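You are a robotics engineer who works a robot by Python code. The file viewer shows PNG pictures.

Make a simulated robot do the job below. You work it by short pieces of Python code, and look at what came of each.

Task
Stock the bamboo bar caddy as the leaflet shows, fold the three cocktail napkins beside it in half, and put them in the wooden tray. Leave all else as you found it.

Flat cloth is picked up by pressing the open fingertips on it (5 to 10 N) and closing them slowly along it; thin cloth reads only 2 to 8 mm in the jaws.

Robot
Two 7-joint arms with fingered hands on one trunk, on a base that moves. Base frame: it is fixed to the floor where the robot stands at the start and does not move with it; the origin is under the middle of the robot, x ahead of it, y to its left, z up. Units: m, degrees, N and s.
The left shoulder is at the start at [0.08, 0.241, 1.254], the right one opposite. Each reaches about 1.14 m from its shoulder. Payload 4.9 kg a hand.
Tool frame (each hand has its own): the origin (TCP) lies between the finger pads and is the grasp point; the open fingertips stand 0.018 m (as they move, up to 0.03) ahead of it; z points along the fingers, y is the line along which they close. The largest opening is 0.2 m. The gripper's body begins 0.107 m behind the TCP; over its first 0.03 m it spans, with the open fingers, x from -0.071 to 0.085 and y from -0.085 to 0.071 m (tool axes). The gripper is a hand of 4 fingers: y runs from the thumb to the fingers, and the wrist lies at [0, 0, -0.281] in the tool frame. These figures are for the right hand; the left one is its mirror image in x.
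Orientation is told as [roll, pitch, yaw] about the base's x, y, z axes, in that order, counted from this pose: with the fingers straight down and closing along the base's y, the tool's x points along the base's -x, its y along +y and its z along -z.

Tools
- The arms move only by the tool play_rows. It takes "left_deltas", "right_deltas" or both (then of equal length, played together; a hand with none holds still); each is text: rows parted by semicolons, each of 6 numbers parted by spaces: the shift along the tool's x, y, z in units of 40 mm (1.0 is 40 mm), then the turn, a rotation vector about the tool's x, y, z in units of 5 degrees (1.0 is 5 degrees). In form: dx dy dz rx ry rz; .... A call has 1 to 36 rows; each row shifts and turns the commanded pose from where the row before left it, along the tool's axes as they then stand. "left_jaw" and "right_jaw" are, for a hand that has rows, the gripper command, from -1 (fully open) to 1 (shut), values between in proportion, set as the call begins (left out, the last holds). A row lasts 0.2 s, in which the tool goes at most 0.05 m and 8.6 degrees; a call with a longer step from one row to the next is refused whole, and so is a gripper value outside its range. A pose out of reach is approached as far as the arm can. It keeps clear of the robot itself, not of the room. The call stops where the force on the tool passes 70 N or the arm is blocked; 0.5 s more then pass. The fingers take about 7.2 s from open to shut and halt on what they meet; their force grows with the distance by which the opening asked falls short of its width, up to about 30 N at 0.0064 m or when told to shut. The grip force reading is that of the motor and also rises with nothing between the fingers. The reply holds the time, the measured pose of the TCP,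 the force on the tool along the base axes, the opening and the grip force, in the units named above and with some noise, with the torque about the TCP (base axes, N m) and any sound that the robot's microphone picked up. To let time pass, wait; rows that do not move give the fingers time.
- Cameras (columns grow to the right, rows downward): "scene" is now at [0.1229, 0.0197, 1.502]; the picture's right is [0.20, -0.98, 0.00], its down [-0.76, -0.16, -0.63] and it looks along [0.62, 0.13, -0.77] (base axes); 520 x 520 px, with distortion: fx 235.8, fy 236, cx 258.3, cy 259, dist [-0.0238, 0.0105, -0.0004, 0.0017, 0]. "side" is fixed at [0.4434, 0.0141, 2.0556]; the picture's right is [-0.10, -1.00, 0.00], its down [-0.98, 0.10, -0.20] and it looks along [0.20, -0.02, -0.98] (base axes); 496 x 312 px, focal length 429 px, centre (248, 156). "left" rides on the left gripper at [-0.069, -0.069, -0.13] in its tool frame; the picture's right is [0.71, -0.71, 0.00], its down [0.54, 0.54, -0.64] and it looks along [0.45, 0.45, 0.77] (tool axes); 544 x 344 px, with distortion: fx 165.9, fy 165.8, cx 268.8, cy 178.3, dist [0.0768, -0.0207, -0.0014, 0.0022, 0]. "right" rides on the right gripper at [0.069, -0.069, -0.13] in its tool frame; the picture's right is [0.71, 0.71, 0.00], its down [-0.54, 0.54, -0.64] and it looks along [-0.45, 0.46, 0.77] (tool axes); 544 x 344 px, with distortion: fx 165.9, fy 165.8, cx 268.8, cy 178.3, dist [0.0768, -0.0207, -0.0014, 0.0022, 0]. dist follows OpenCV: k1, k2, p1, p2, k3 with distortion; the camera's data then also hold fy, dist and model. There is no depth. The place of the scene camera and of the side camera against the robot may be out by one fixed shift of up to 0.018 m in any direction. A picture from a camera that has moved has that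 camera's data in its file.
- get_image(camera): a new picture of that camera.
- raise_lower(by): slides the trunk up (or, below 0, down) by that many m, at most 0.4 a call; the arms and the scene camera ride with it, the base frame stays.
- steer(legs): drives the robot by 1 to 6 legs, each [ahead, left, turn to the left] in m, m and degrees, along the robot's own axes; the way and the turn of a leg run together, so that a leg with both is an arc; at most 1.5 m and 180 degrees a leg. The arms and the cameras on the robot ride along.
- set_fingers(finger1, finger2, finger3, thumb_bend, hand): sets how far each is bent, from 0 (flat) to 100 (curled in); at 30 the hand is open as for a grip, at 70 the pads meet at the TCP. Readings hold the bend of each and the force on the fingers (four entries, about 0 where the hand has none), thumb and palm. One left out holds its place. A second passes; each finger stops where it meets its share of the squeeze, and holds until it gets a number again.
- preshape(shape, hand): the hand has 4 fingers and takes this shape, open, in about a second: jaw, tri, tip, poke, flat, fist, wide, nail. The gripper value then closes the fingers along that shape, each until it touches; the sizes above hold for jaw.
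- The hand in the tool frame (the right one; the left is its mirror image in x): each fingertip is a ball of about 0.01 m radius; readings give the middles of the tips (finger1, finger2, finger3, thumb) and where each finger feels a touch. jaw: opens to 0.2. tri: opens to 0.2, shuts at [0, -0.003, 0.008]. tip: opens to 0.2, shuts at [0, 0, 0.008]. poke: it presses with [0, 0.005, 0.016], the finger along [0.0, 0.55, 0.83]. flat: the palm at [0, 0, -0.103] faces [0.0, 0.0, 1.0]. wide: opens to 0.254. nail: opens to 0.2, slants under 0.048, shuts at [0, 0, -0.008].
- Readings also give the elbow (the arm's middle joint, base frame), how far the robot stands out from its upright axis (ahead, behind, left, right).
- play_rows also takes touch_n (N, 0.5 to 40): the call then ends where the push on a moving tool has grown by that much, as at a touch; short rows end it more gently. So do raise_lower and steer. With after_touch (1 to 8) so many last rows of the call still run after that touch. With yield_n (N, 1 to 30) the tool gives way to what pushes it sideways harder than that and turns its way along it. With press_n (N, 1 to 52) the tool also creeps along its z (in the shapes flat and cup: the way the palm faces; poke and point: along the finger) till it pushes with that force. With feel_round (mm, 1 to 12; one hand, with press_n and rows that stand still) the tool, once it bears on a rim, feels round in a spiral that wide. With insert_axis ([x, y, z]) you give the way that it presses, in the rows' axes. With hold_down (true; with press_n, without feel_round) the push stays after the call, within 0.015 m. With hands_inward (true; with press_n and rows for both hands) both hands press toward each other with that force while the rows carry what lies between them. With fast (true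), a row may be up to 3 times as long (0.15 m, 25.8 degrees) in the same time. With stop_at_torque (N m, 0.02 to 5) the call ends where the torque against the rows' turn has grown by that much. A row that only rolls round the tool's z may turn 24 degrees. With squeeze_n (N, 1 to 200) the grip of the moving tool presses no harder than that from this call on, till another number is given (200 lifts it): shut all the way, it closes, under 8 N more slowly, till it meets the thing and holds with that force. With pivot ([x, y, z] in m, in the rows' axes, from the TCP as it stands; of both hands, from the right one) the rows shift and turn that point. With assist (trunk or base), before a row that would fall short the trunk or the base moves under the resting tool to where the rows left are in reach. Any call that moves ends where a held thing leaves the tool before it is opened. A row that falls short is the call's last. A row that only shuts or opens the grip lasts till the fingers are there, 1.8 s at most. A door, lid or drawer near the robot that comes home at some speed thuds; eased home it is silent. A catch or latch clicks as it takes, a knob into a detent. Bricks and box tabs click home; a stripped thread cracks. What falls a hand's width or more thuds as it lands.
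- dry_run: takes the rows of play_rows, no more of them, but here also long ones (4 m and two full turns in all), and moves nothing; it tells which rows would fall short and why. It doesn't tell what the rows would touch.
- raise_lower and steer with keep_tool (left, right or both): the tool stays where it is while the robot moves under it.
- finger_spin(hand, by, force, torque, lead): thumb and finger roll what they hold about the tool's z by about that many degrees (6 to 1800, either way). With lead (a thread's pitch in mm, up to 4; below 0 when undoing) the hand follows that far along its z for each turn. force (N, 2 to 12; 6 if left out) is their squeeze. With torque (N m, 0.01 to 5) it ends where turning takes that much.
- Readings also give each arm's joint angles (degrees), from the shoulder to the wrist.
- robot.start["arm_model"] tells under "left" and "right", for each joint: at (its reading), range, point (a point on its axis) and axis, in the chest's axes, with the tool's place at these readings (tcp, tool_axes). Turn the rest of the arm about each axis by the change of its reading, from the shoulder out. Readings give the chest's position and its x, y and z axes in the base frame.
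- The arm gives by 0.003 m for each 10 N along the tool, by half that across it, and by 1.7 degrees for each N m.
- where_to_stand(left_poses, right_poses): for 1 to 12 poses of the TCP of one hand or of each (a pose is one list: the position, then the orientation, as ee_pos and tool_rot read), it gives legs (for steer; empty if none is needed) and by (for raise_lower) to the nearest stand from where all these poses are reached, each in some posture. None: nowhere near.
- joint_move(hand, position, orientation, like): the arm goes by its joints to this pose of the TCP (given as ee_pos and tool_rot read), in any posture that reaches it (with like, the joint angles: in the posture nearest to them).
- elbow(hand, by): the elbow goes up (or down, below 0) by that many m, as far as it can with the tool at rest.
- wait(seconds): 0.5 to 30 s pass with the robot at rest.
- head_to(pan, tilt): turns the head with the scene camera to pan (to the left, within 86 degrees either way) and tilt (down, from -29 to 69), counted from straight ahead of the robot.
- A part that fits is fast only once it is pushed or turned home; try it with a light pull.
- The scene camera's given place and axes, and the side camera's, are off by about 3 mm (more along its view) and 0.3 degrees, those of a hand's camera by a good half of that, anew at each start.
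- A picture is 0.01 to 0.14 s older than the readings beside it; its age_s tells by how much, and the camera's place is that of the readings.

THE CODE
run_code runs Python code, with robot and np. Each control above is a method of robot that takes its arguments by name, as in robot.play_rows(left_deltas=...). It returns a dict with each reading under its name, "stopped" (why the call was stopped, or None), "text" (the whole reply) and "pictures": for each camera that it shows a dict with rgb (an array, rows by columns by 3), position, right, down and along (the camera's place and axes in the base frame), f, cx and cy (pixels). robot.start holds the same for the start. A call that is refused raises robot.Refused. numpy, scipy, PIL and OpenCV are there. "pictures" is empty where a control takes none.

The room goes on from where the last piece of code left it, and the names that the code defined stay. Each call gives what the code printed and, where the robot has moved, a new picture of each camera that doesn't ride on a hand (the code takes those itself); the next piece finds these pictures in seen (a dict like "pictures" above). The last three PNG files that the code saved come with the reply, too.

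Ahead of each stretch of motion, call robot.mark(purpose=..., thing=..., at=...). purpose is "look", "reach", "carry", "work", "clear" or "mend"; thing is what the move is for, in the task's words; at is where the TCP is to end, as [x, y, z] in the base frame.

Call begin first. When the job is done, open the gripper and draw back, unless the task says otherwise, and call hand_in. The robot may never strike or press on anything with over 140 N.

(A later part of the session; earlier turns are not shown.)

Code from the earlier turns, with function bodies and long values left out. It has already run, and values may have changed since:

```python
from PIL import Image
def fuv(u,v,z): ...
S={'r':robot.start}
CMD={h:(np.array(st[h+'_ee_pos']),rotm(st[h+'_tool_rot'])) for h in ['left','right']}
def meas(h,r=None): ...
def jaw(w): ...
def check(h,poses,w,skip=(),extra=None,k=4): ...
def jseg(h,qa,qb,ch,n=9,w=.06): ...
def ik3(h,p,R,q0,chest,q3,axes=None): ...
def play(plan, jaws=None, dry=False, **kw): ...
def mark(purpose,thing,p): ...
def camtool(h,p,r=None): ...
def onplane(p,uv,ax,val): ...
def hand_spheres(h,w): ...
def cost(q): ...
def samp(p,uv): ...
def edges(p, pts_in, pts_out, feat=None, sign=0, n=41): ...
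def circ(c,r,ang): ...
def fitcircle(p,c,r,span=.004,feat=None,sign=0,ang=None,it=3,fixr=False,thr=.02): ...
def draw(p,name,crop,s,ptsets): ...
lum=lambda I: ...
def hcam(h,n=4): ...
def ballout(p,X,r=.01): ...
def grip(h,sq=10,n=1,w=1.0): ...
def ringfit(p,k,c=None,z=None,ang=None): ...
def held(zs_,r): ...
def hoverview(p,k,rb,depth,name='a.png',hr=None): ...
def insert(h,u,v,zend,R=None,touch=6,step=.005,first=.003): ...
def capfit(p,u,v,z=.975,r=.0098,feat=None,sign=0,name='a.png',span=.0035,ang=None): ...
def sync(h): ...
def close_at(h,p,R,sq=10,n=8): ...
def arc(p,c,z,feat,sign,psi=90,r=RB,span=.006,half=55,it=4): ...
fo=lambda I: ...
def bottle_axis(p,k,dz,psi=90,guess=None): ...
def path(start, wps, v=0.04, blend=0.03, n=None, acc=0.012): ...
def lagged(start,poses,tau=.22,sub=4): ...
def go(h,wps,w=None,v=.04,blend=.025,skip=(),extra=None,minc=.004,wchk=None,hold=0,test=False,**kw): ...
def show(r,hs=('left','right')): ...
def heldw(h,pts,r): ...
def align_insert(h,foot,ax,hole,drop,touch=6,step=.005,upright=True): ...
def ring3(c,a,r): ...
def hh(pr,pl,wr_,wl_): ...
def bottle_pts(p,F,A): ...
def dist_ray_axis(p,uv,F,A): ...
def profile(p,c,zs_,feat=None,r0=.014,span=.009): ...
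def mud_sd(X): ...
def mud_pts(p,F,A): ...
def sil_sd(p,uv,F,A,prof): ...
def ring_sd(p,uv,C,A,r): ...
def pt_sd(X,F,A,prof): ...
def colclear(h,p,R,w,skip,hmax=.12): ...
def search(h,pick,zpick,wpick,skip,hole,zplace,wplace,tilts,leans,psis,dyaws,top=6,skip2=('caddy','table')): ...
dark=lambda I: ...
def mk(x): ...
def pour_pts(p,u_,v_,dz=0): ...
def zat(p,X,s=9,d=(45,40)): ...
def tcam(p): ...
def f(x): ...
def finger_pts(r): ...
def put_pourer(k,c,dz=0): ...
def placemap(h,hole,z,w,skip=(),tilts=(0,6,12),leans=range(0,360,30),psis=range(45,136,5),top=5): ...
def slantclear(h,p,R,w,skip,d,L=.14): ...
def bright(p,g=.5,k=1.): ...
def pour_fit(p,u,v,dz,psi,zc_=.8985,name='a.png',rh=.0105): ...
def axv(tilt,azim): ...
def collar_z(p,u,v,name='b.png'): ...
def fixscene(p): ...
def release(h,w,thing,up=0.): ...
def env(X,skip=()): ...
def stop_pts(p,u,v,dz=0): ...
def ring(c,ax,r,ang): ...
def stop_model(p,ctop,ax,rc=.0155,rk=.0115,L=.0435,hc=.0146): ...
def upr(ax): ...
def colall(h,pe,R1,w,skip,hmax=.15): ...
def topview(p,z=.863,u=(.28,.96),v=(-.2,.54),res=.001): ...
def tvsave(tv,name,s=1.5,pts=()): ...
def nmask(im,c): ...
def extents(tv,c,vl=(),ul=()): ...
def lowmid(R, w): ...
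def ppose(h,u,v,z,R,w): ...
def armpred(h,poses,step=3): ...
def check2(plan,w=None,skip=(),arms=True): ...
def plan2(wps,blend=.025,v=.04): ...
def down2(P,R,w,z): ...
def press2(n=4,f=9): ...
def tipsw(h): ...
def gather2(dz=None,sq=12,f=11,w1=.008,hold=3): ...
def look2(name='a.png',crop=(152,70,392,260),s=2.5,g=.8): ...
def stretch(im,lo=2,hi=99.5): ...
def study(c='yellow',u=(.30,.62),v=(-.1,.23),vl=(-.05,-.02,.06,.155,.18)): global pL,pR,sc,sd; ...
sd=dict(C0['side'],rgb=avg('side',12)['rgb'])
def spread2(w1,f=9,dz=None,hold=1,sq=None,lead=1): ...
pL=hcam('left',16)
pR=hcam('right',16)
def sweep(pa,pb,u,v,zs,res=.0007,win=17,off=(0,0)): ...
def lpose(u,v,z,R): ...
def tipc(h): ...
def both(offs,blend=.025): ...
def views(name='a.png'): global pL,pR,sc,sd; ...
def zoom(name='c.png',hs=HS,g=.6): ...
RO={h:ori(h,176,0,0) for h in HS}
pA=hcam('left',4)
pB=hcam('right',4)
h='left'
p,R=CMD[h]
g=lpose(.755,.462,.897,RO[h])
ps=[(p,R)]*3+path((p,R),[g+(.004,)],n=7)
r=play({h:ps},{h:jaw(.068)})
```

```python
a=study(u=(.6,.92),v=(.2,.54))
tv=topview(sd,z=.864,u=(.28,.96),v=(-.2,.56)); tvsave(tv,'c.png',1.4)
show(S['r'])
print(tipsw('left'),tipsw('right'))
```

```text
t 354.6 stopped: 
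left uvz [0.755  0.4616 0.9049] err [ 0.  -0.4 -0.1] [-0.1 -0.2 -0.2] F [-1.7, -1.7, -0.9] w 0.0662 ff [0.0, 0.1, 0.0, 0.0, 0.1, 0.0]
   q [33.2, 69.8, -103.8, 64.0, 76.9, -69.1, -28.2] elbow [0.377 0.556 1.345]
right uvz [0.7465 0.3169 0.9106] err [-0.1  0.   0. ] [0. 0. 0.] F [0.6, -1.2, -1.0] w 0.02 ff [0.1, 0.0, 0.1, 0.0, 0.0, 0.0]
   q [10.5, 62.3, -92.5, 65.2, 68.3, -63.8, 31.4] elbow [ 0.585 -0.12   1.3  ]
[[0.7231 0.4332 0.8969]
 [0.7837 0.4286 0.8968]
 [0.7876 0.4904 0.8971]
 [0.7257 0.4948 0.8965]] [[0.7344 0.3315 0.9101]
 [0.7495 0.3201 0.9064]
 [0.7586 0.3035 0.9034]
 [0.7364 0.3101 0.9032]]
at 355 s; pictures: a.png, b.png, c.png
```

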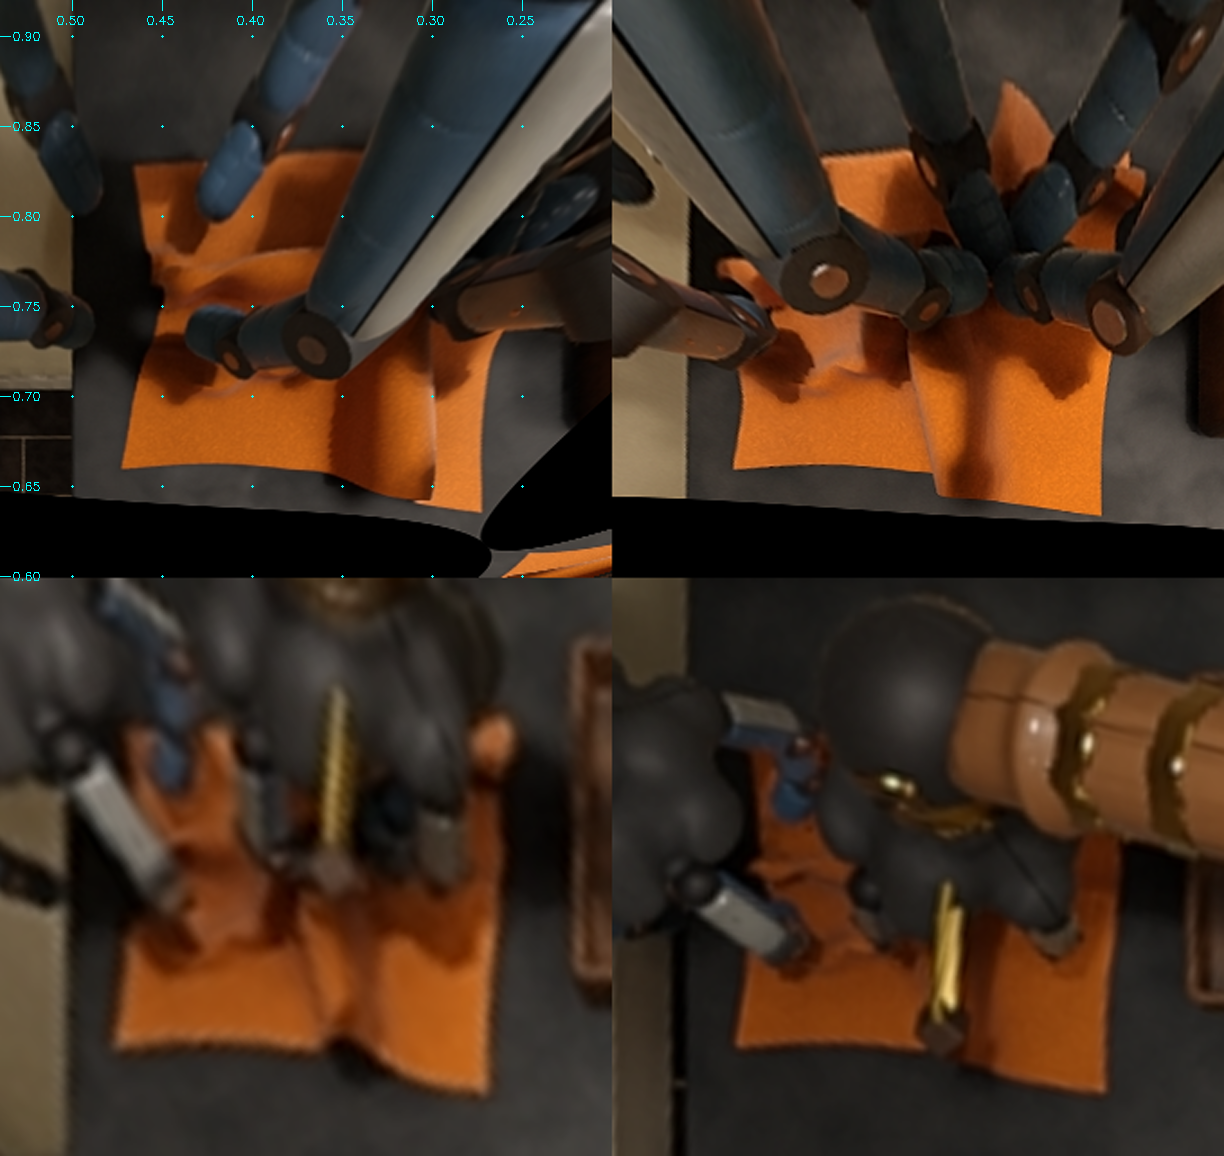

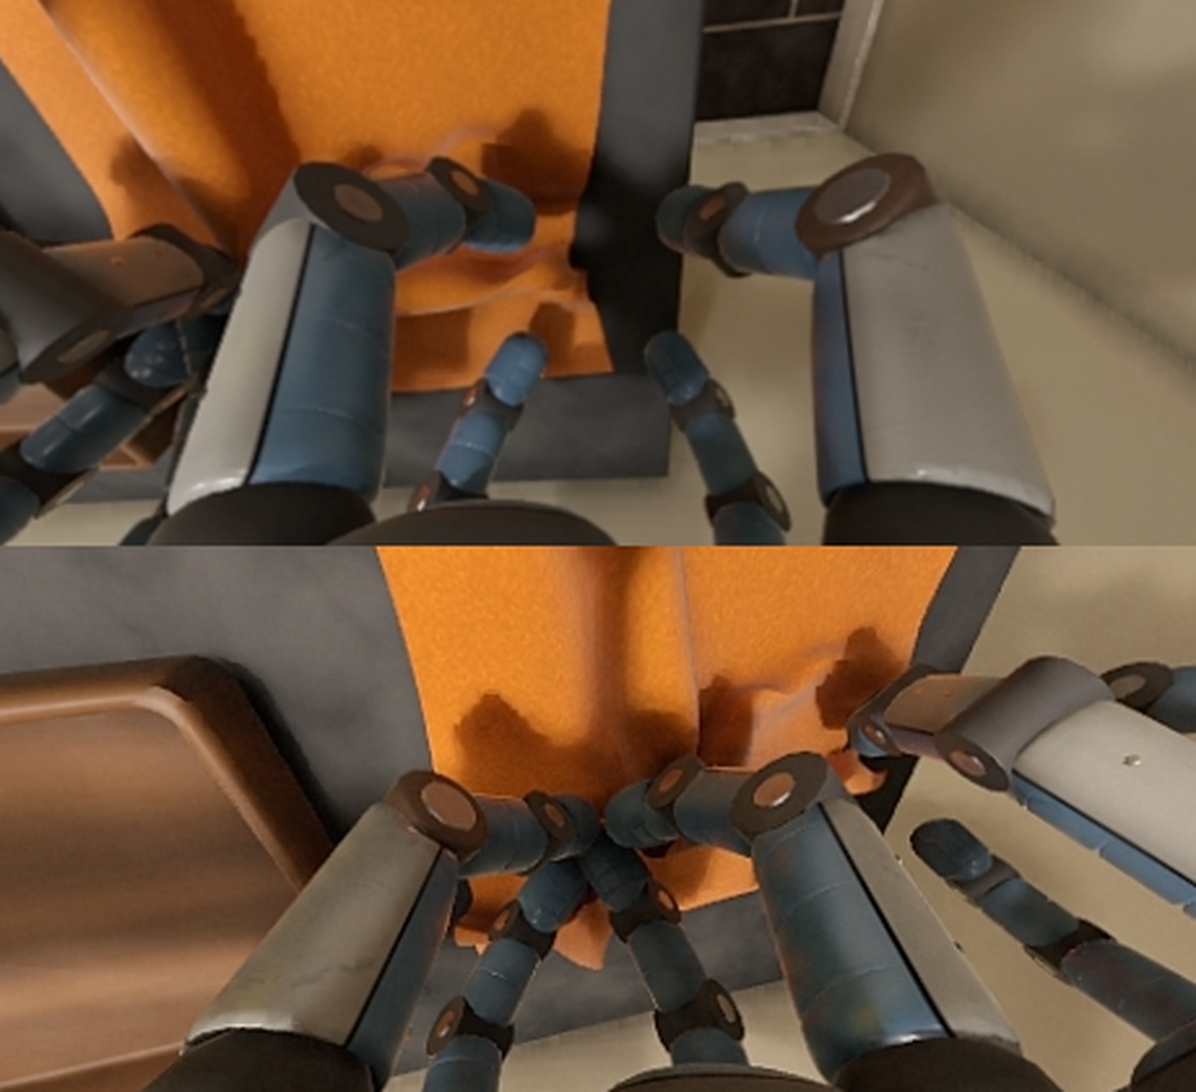

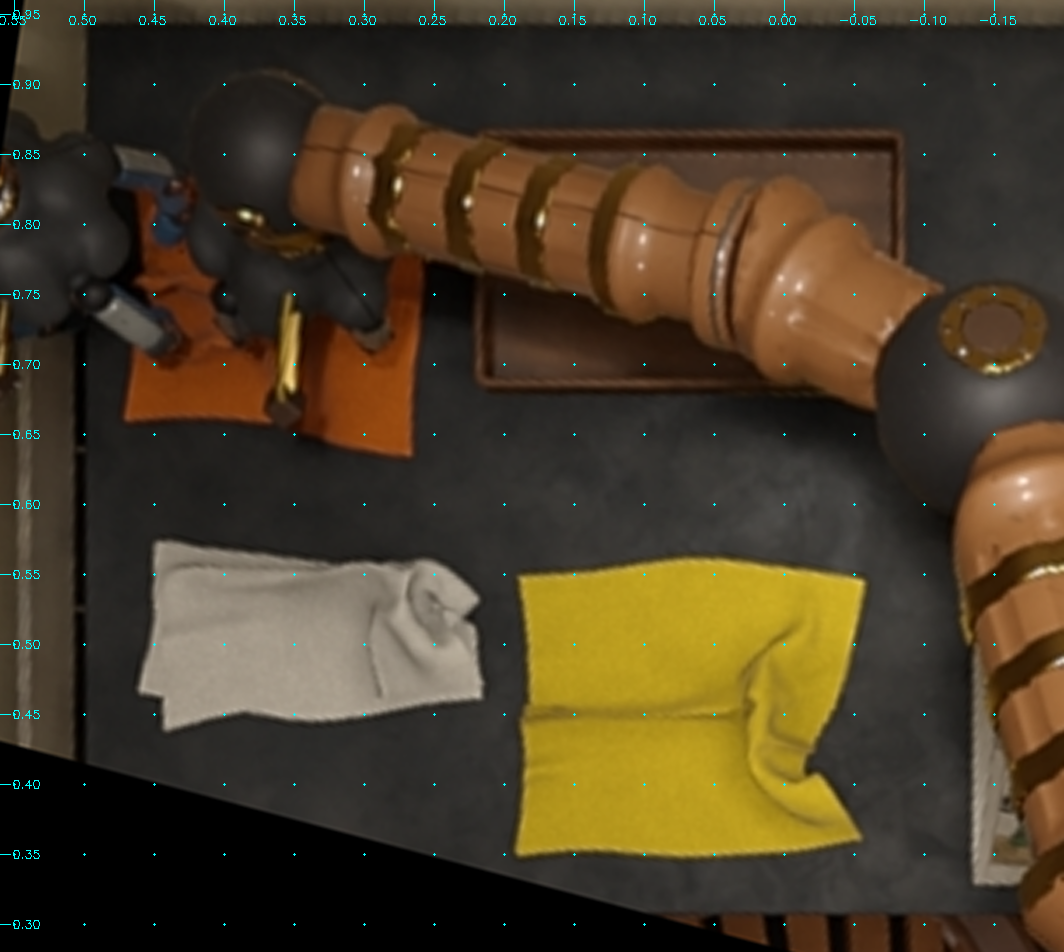

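```python
R=RO['left']; w0=.0735
pl=lpose(.7487,.460,.8765,R)
pr=(meas('right')[0]+fuv(0,-.012,0),meas('right')[1])
PL=plan2({'left':[(pl[0]+[0,0,.016],R,.012),pl+(.008,)],'right':[pr+(.01,)]},blend=.008)
print(check2(PL,{'left':w0},skip=['table']))
mark('reach','orange napkin',pl[0])
r=play(PL,{'left':jaw(w0)}); show(r)
sync('left'); r=play({'left':[CMD['left']]*3},press_n=7); show(r,['left']); print(tipsw('left'))
a=study(u=(.6,.92),v=(.2,.54))
```

```text
left 3 rows [('wall', 131), ('tray', 181), ('lwall', 397), ('caddy', 543)] (array([  32.,   68., -104.,   62.,   76.,  -68.,  -29.]), array([0.38 , 0.549, 1.332]), [('wall', 136), ('tray', 186), ('lwall', 290)])
right 3 rows [('tray', 48), ('wall', 142), ('caddy', 376), ('orange', 397)] (array([ 12.,  62., -93.,  66.,  68., -64.,  31.]), array([ 0.589, -0.127,  1.297]), [('tray', 42), ('card', 117), ('wall', 142)])
hand-hand 34
every row is in reach
(np.float64(0.034071582415782786), True)
t 355.6 stopped: 
left uvz [0.7494 0.4599 0.8843] err [ 0.7 -0.  -0.2] [0.1 0.  0.2] F [-1.7, 0.7, -0.8] w 0.0718 ff [0.0, 0.1, 0.1, 0.1, 0.1, 0.1]
   q [33.0, 68.2, -104.3, 63.0, 75.6, -68.0, -28.6] elbow [0.374 0.552 1.333]
right uvz [0.7463 0.3048 0.91  ] err [-0.1 -0.1 -0.6] [ 0. -0. -0.] F [0.1, -0.6, -0.6] w 0.02 ff [0.0, 0.1, 0.1, 0.0, 0.1, 0.0]
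   q [12.4, 62.0, -92.9, 67.2, 67.7, -64.1, 31.6] elbow [ 0.586 -0.134  1.297]
t 356.6 stopped: 
left uvz [0.7492 0.4599 0.8796] err [0. 0. 0.] [0. 0. 0.] F [0.5, 1.1, 7.1] w 0.0724 ff [0.1, 1.1, 2.3, 0.0, 0.9, 0.1]
   q [32.7, 67.7, -104.2, 62.1, 75.4, -67.6, -29.2] elbow [0.375 0.549 1.33 ]
[[0.714  0.4303 0.8723]
 [0.7799 0.4245 0.8721]
 [0.7844 0.4897 0.8708]
 [0.7194 0.4946 0.8713]]
at 357 s; pictures: scene, side, a.png, b.png
```

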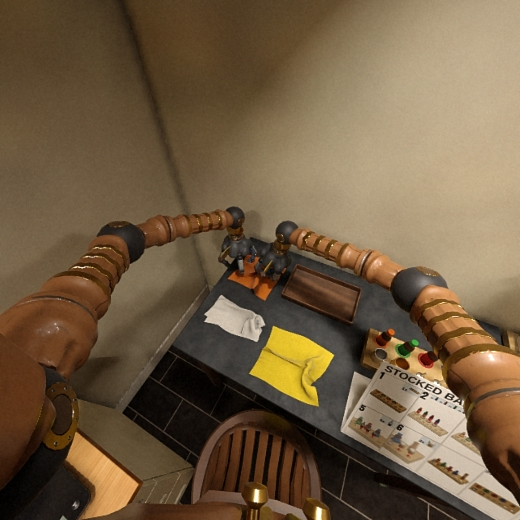

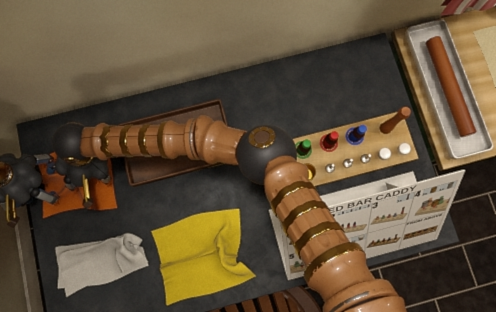

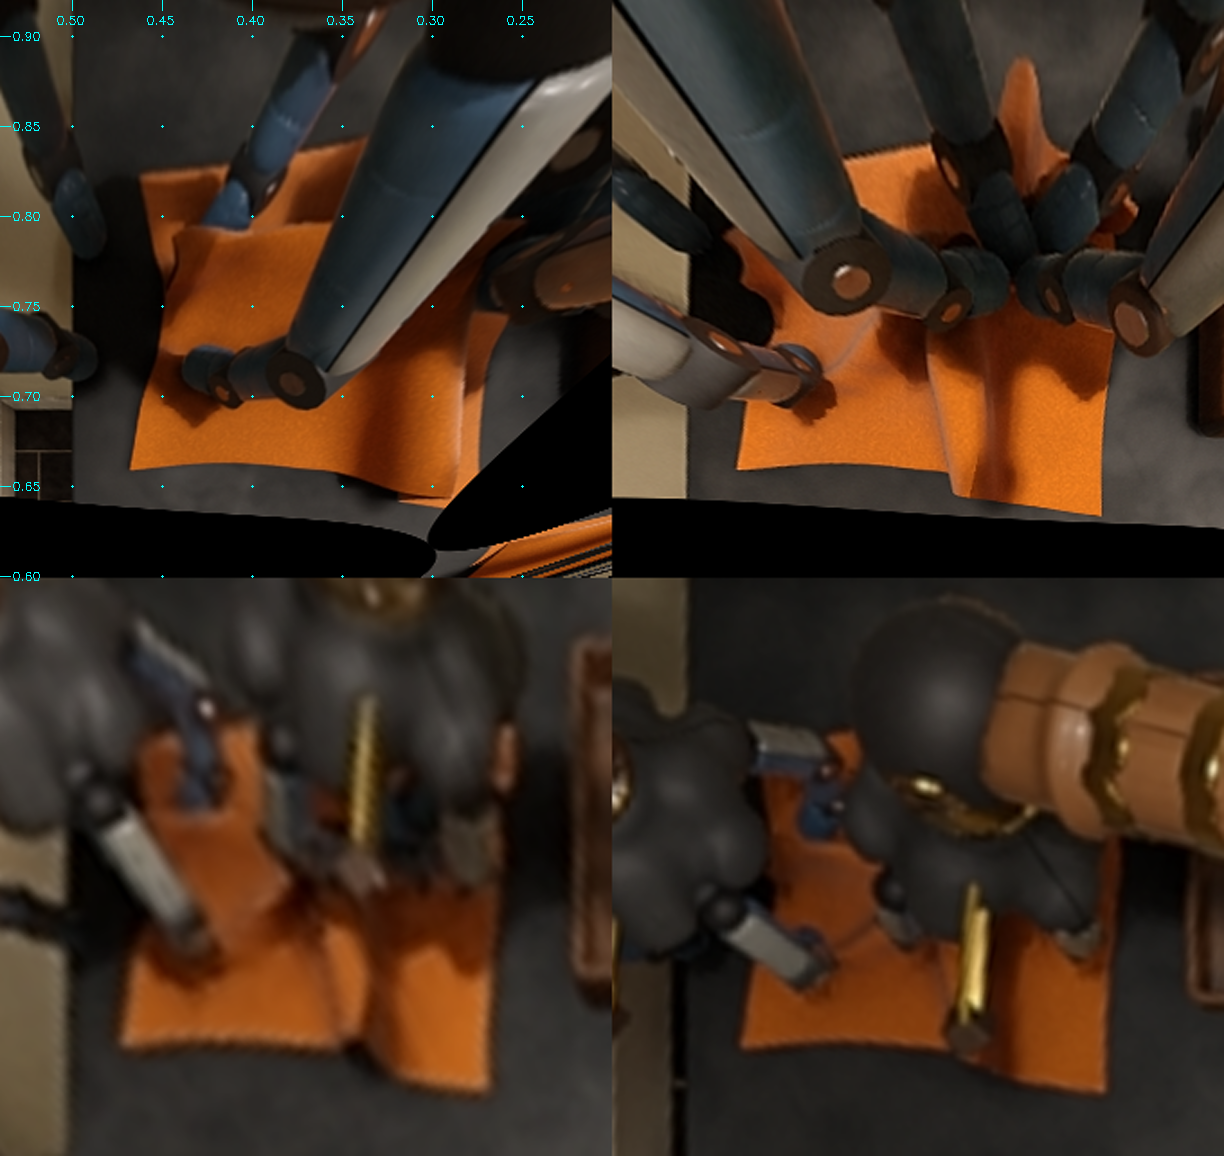

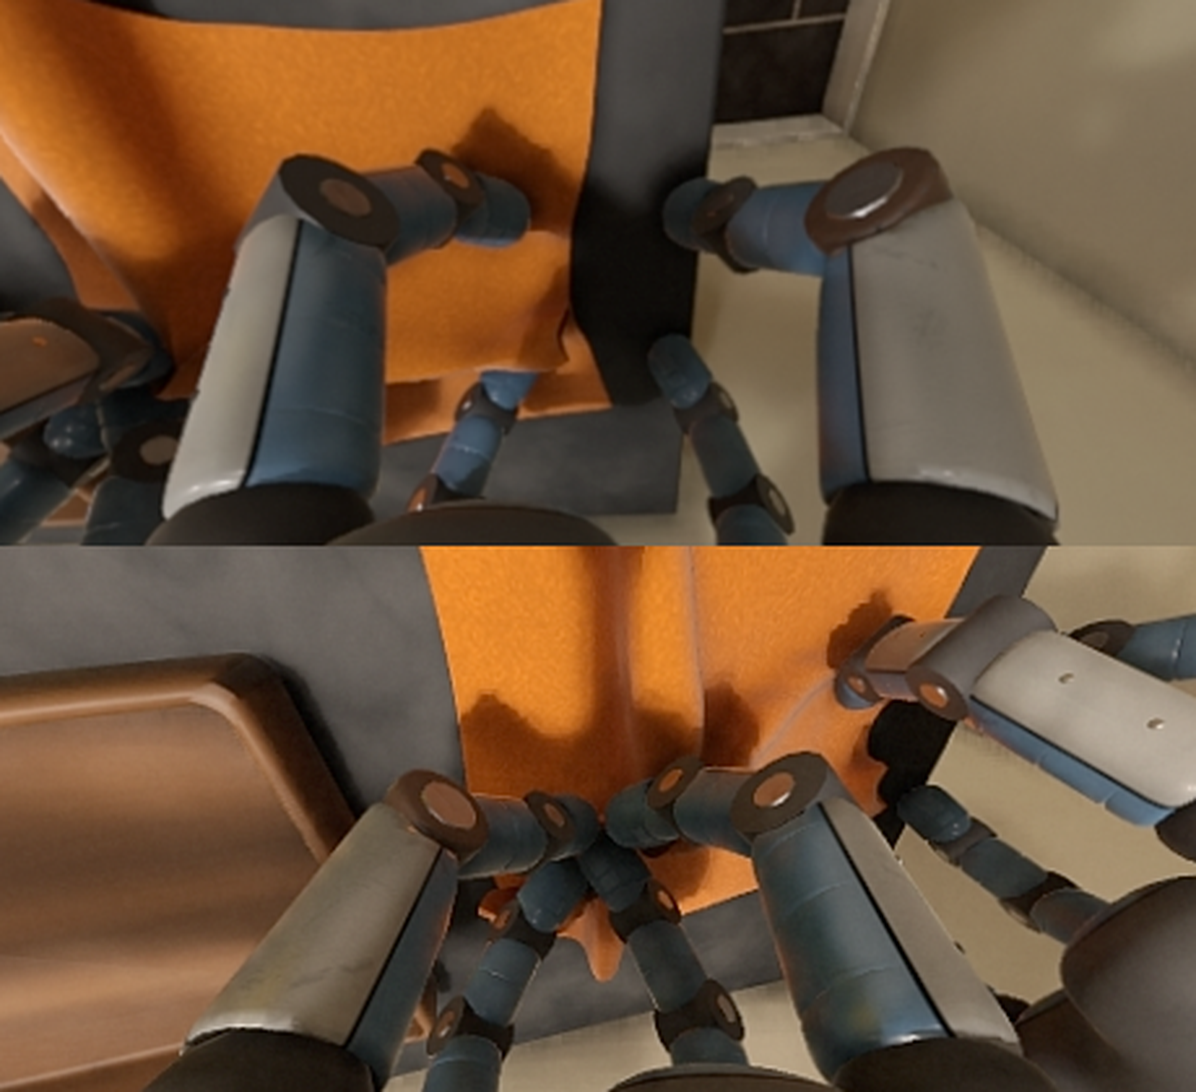

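```python
def gather1(h,d,w1=.018,sq=12,f=6,n=None,hold=1):
    sync(h); p,R=CMD[h]; w0=S['r'][h+'_gripper_width']; n=n or int(np.ceil((w0-w1)/.0278/.2))
    ps=[(p+d*min(1,(i+1)/n),R) for i in range(n+hold)]
    return play({h:ps},{h:jaw(w1)},press_n=f,squeeze_n=sq)
mark('reach','orange napkin',meas('left')[0]+fuv(0,-.0175,0))
r=gather1('left',fuv(-.0005,-.0175,0)); show(r,['left']); print(tipsw('left'))
a=study(u=(.6,.92),v=(.2,.54))
```

```text
t 359.0 stopped: 
left uvz [0.7484 0.446  0.8753] err [0. 0. 0.] [0. 0. 0.] F [-1.7, 5.0, 9.1] w 0.0224 ff [0.1, 0.0, 0.1, 0.0, 13.9, 0.1]
   q [31.7, 67.2, -104.1, 62.6, 74.3, -67.9, -27.3] elbow [0.378 0.543 1.326]
[[0.7305 0.4299 0.8737]
 [0.7498 0.4394 0.8724]
 [0.756  0.4539 0.8707]
 [0.7418 0.4541 0.8707]]
at 359 s; pictures: scene, side, a.png, b.png
```

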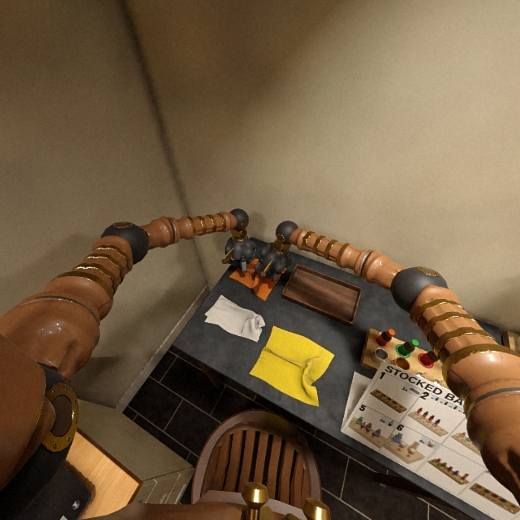

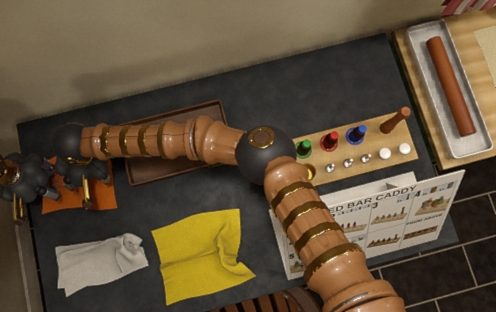

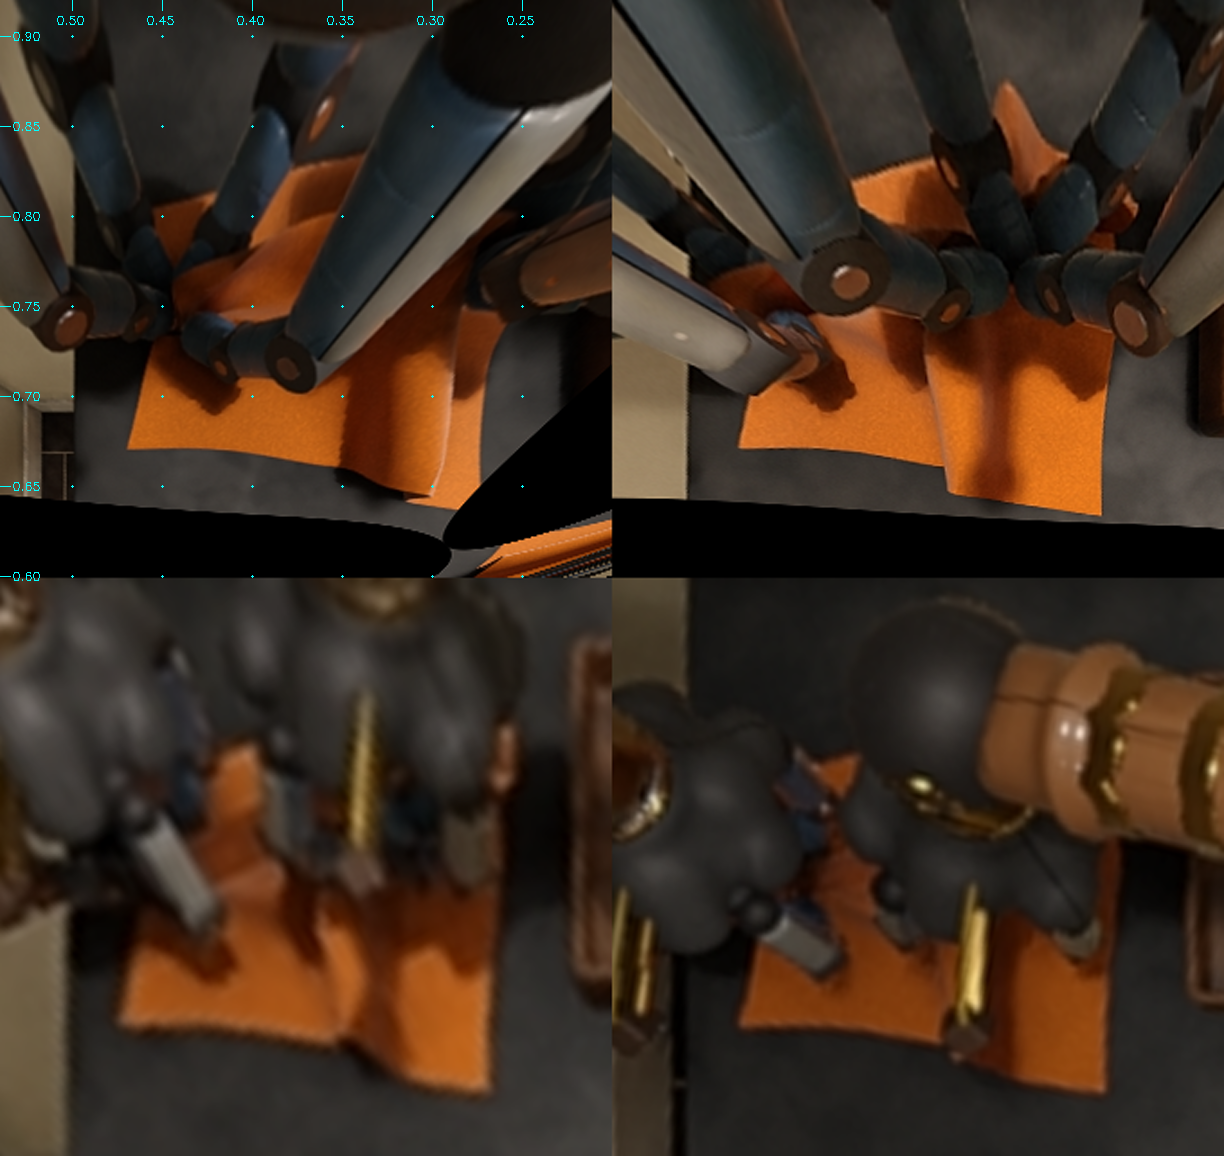

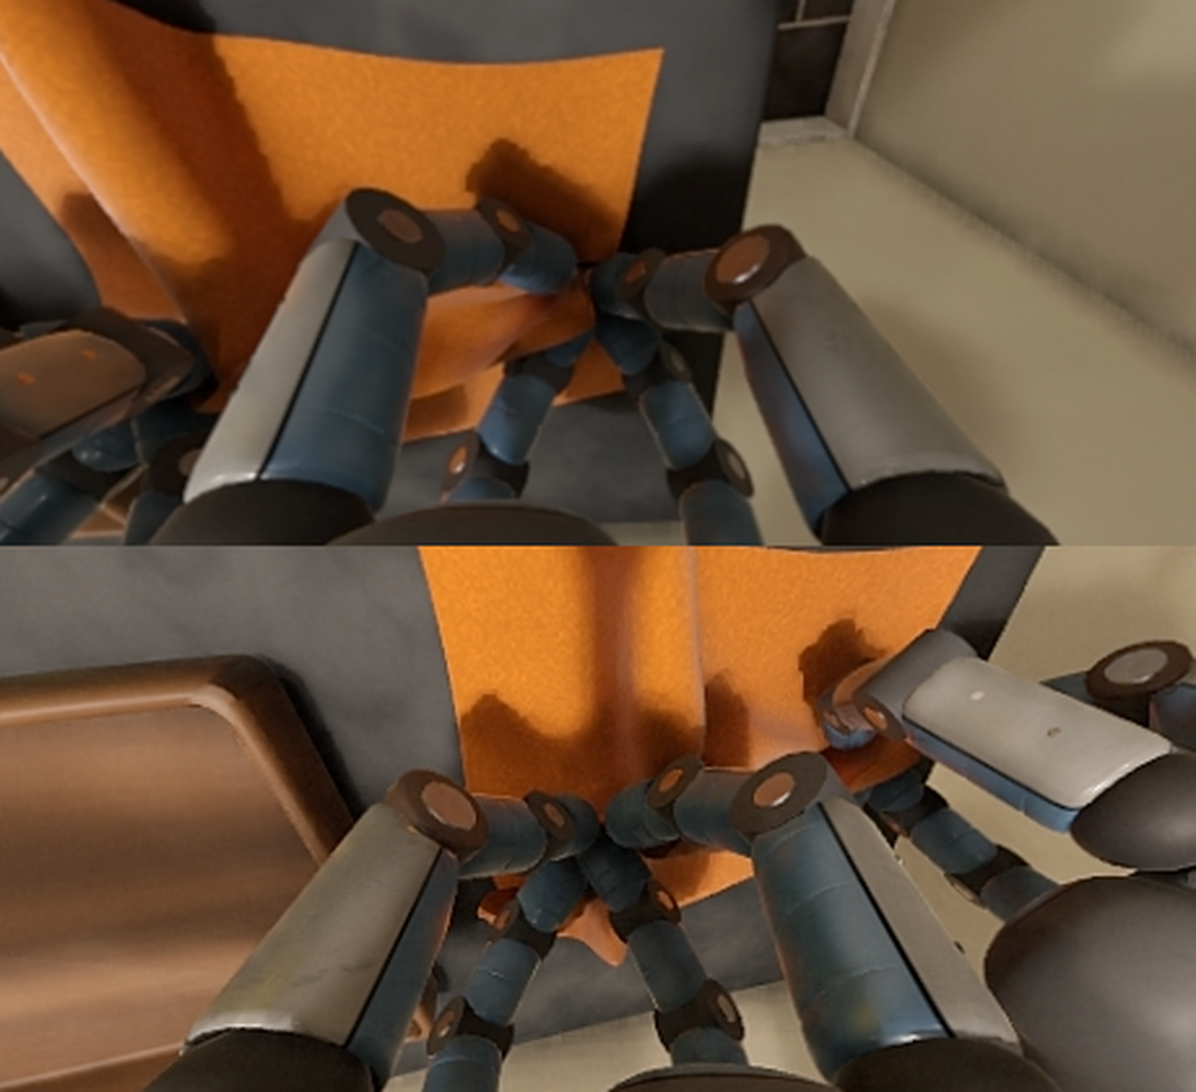

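```python
sync('left'); r=play({'left':[CMD['left']]*5},{'left':1.},press_n=3,squeeze_n=12); show(r,['left']); print(tipsw('left'))
a=study(u=(.6,.92),v=(.2,.54))
```

```text
t 360.2 stopped: 
left uvz [0.7487 0.443  0.8761] err [0. 0. 0.] [0. 0. 0.] F [-1.1, -0.7, 3.1] w 0.0196 ff [0.1, 0.1, 0.0, 0.0, 0.1, 0.0]
   q [31.9, 67.2, -104.1, 63.2, 74.2, -68.0, -27.1] elbow [0.378 0.544 1.326]
[[0.7308 0.4281 0.8743]
 [0.7495 0.4359 0.8744]
 [0.758  0.4496 0.872 ]
 [0.7425 0.4509 0.8714]]
at 361 s; pictures: scene, side, a.png, b.png
```

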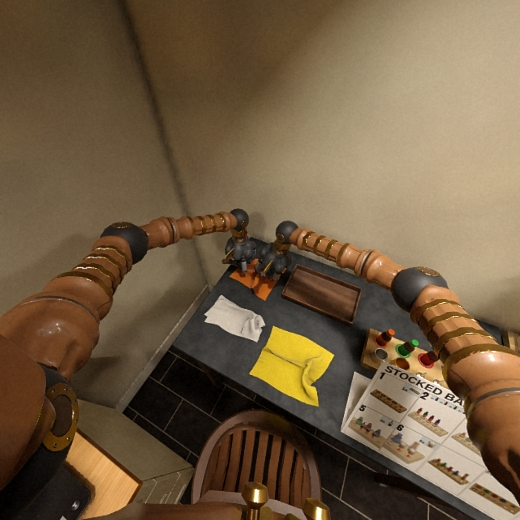

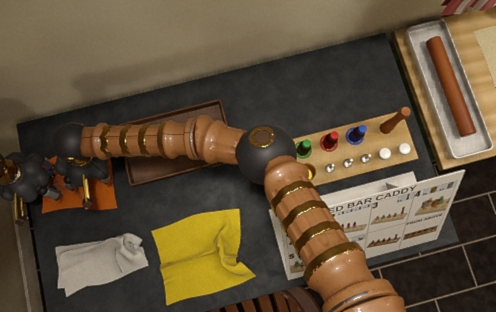

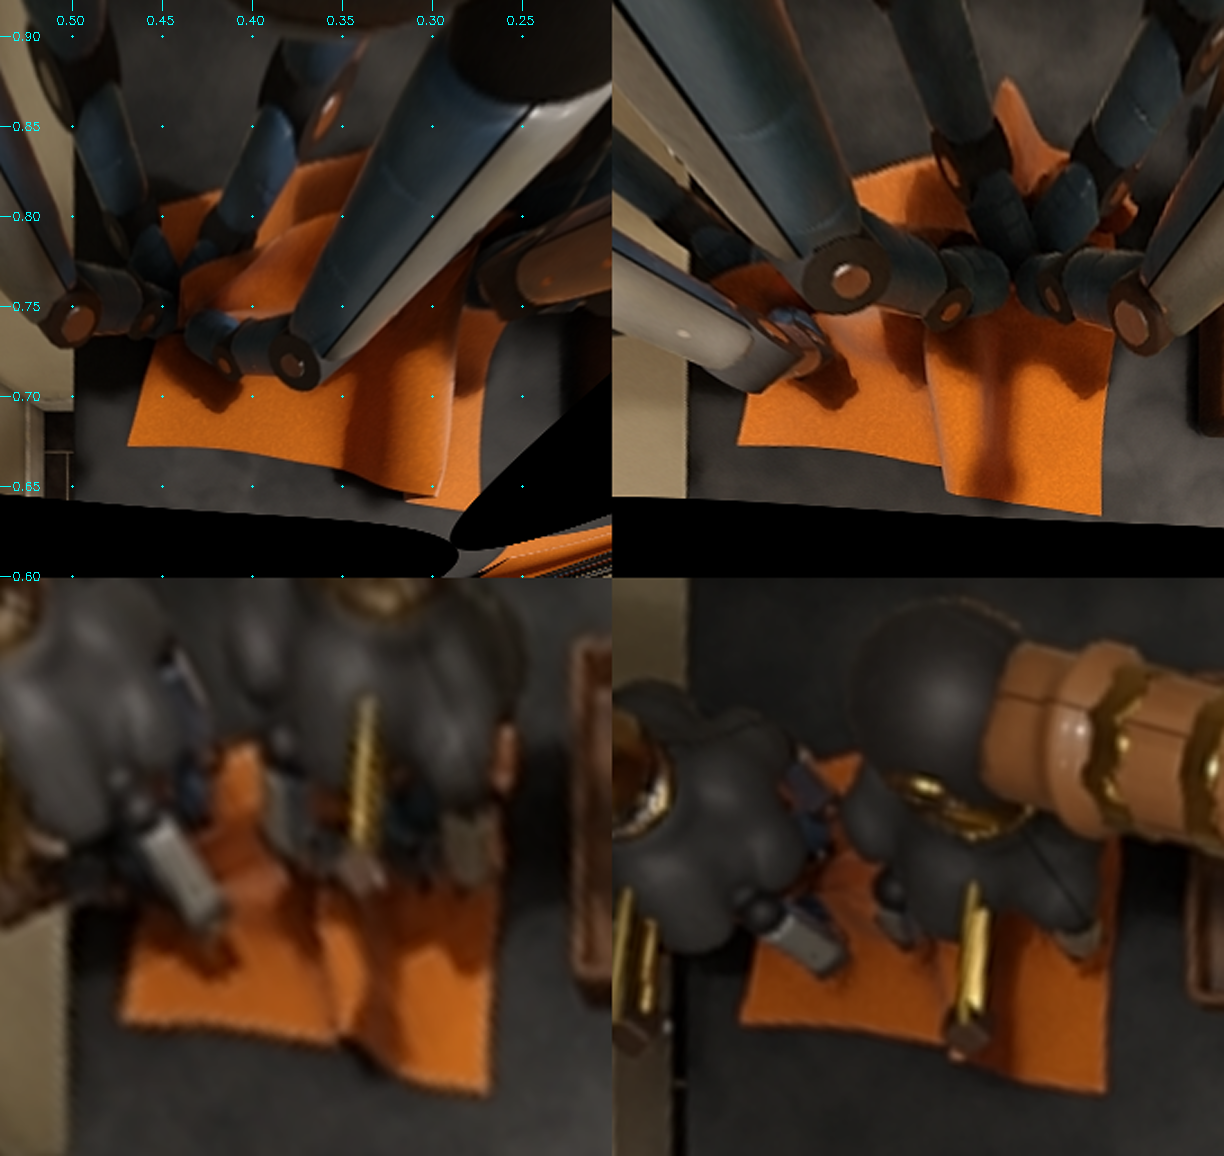

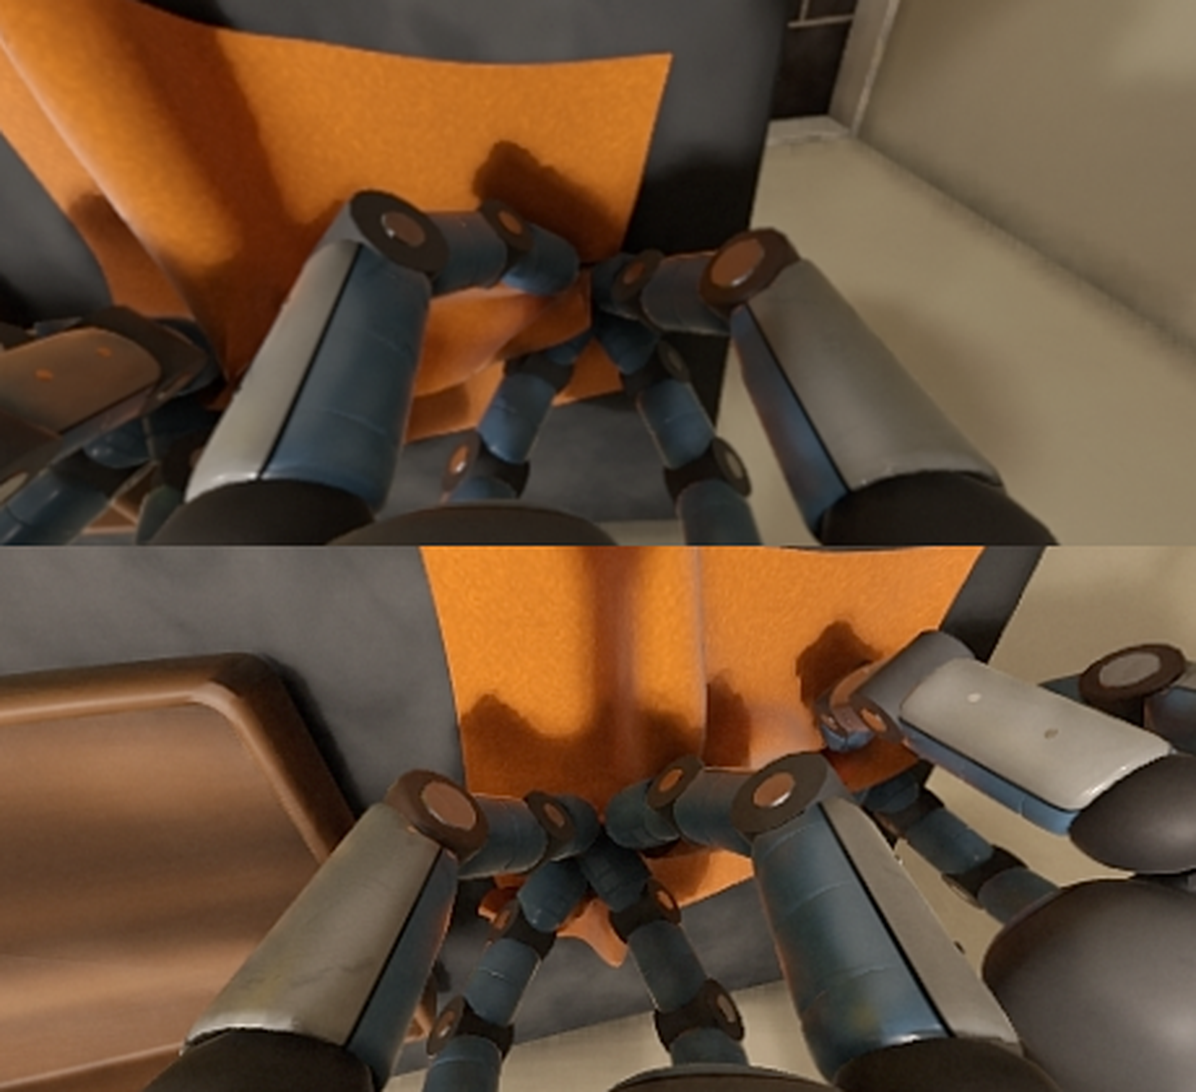

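```python
PL=both([{'left':(.012,0,.035,.012),'right':(.012,0,.03,.012)}])
print(check2(PL,skip=['table']))
mark('work','orange napkin',PL['left'][-1][0])
r=play(PL); show(r); print(tipsw('left'),tipsw('right'))
a=study(u=(.6,.92),v=(.2,.54))
```

```text
left 4 rows [('wall', 125), ('tray', 174), ('lwall', 417), ('caddy', 530)] (array([  31.,   69., -102.,   63.,   76.,  -70.,  -28.]), array([0.389, 0.545, 1.342]), [('wall', 125), ('tray', 169), ('lwall', 300)])
right 4 rows [('tray', 48), ('wall', 130), ('caddy', 375), ('orange', 397)] (array([ 12.,  64., -91.,  67.,  70., -66.,  30.]), array([ 0.596, -0.13 ,  1.311]), [('tray', 47), ('card', 120), ('wall', 130)])
hand-hand 34
every row is in reach
(np.float64(0.033629263583279945), True)
t 362.4 stopped: 
left uvz [0.7603 0.4424 0.91  ] err [-0.2 -0.6 -1.1] [-0.1 -0.1  0. ] F [-0.2, 0.7, -0.7] w 0.0188 ff [0.1, 0.0, 0.0, 0.0, 0.0, 0.0]
   q [32.0, 69.1, -102.1, 64.6, 75.1, -70.7, -26.8] elbow [0.382 0.548 1.341]
right uvz [0.7584 0.3043 0.9404] err [ 0.2 -0.  -0.4] [ 0. -0. -0.] F [-0.7, -1.3, 0.7] w 0.02 ff [0.1, 0.0, 0.0, 0.0, 0.0, 0.0]
   q [12.9, 63.7, -91.2, 68.3, 68.7, -66.6, 31.2] elbow [ 0.594 -0.137  1.31 ]
[[0.7424 0.4275 0.9082]
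 [0.7608 0.4362 0.9072]
 [0.7687 0.4496 0.9063]
 [0.7542 0.4503 0.9052]] [[0.7463 0.3189 0.9399]
 [0.7614 0.3075 0.9362]
 [0.7705 0.2909 0.9332]
 [0.7483 0.2975 0.933 ]]
at 363 s; pictures: scene, side, a.png, b.png
```

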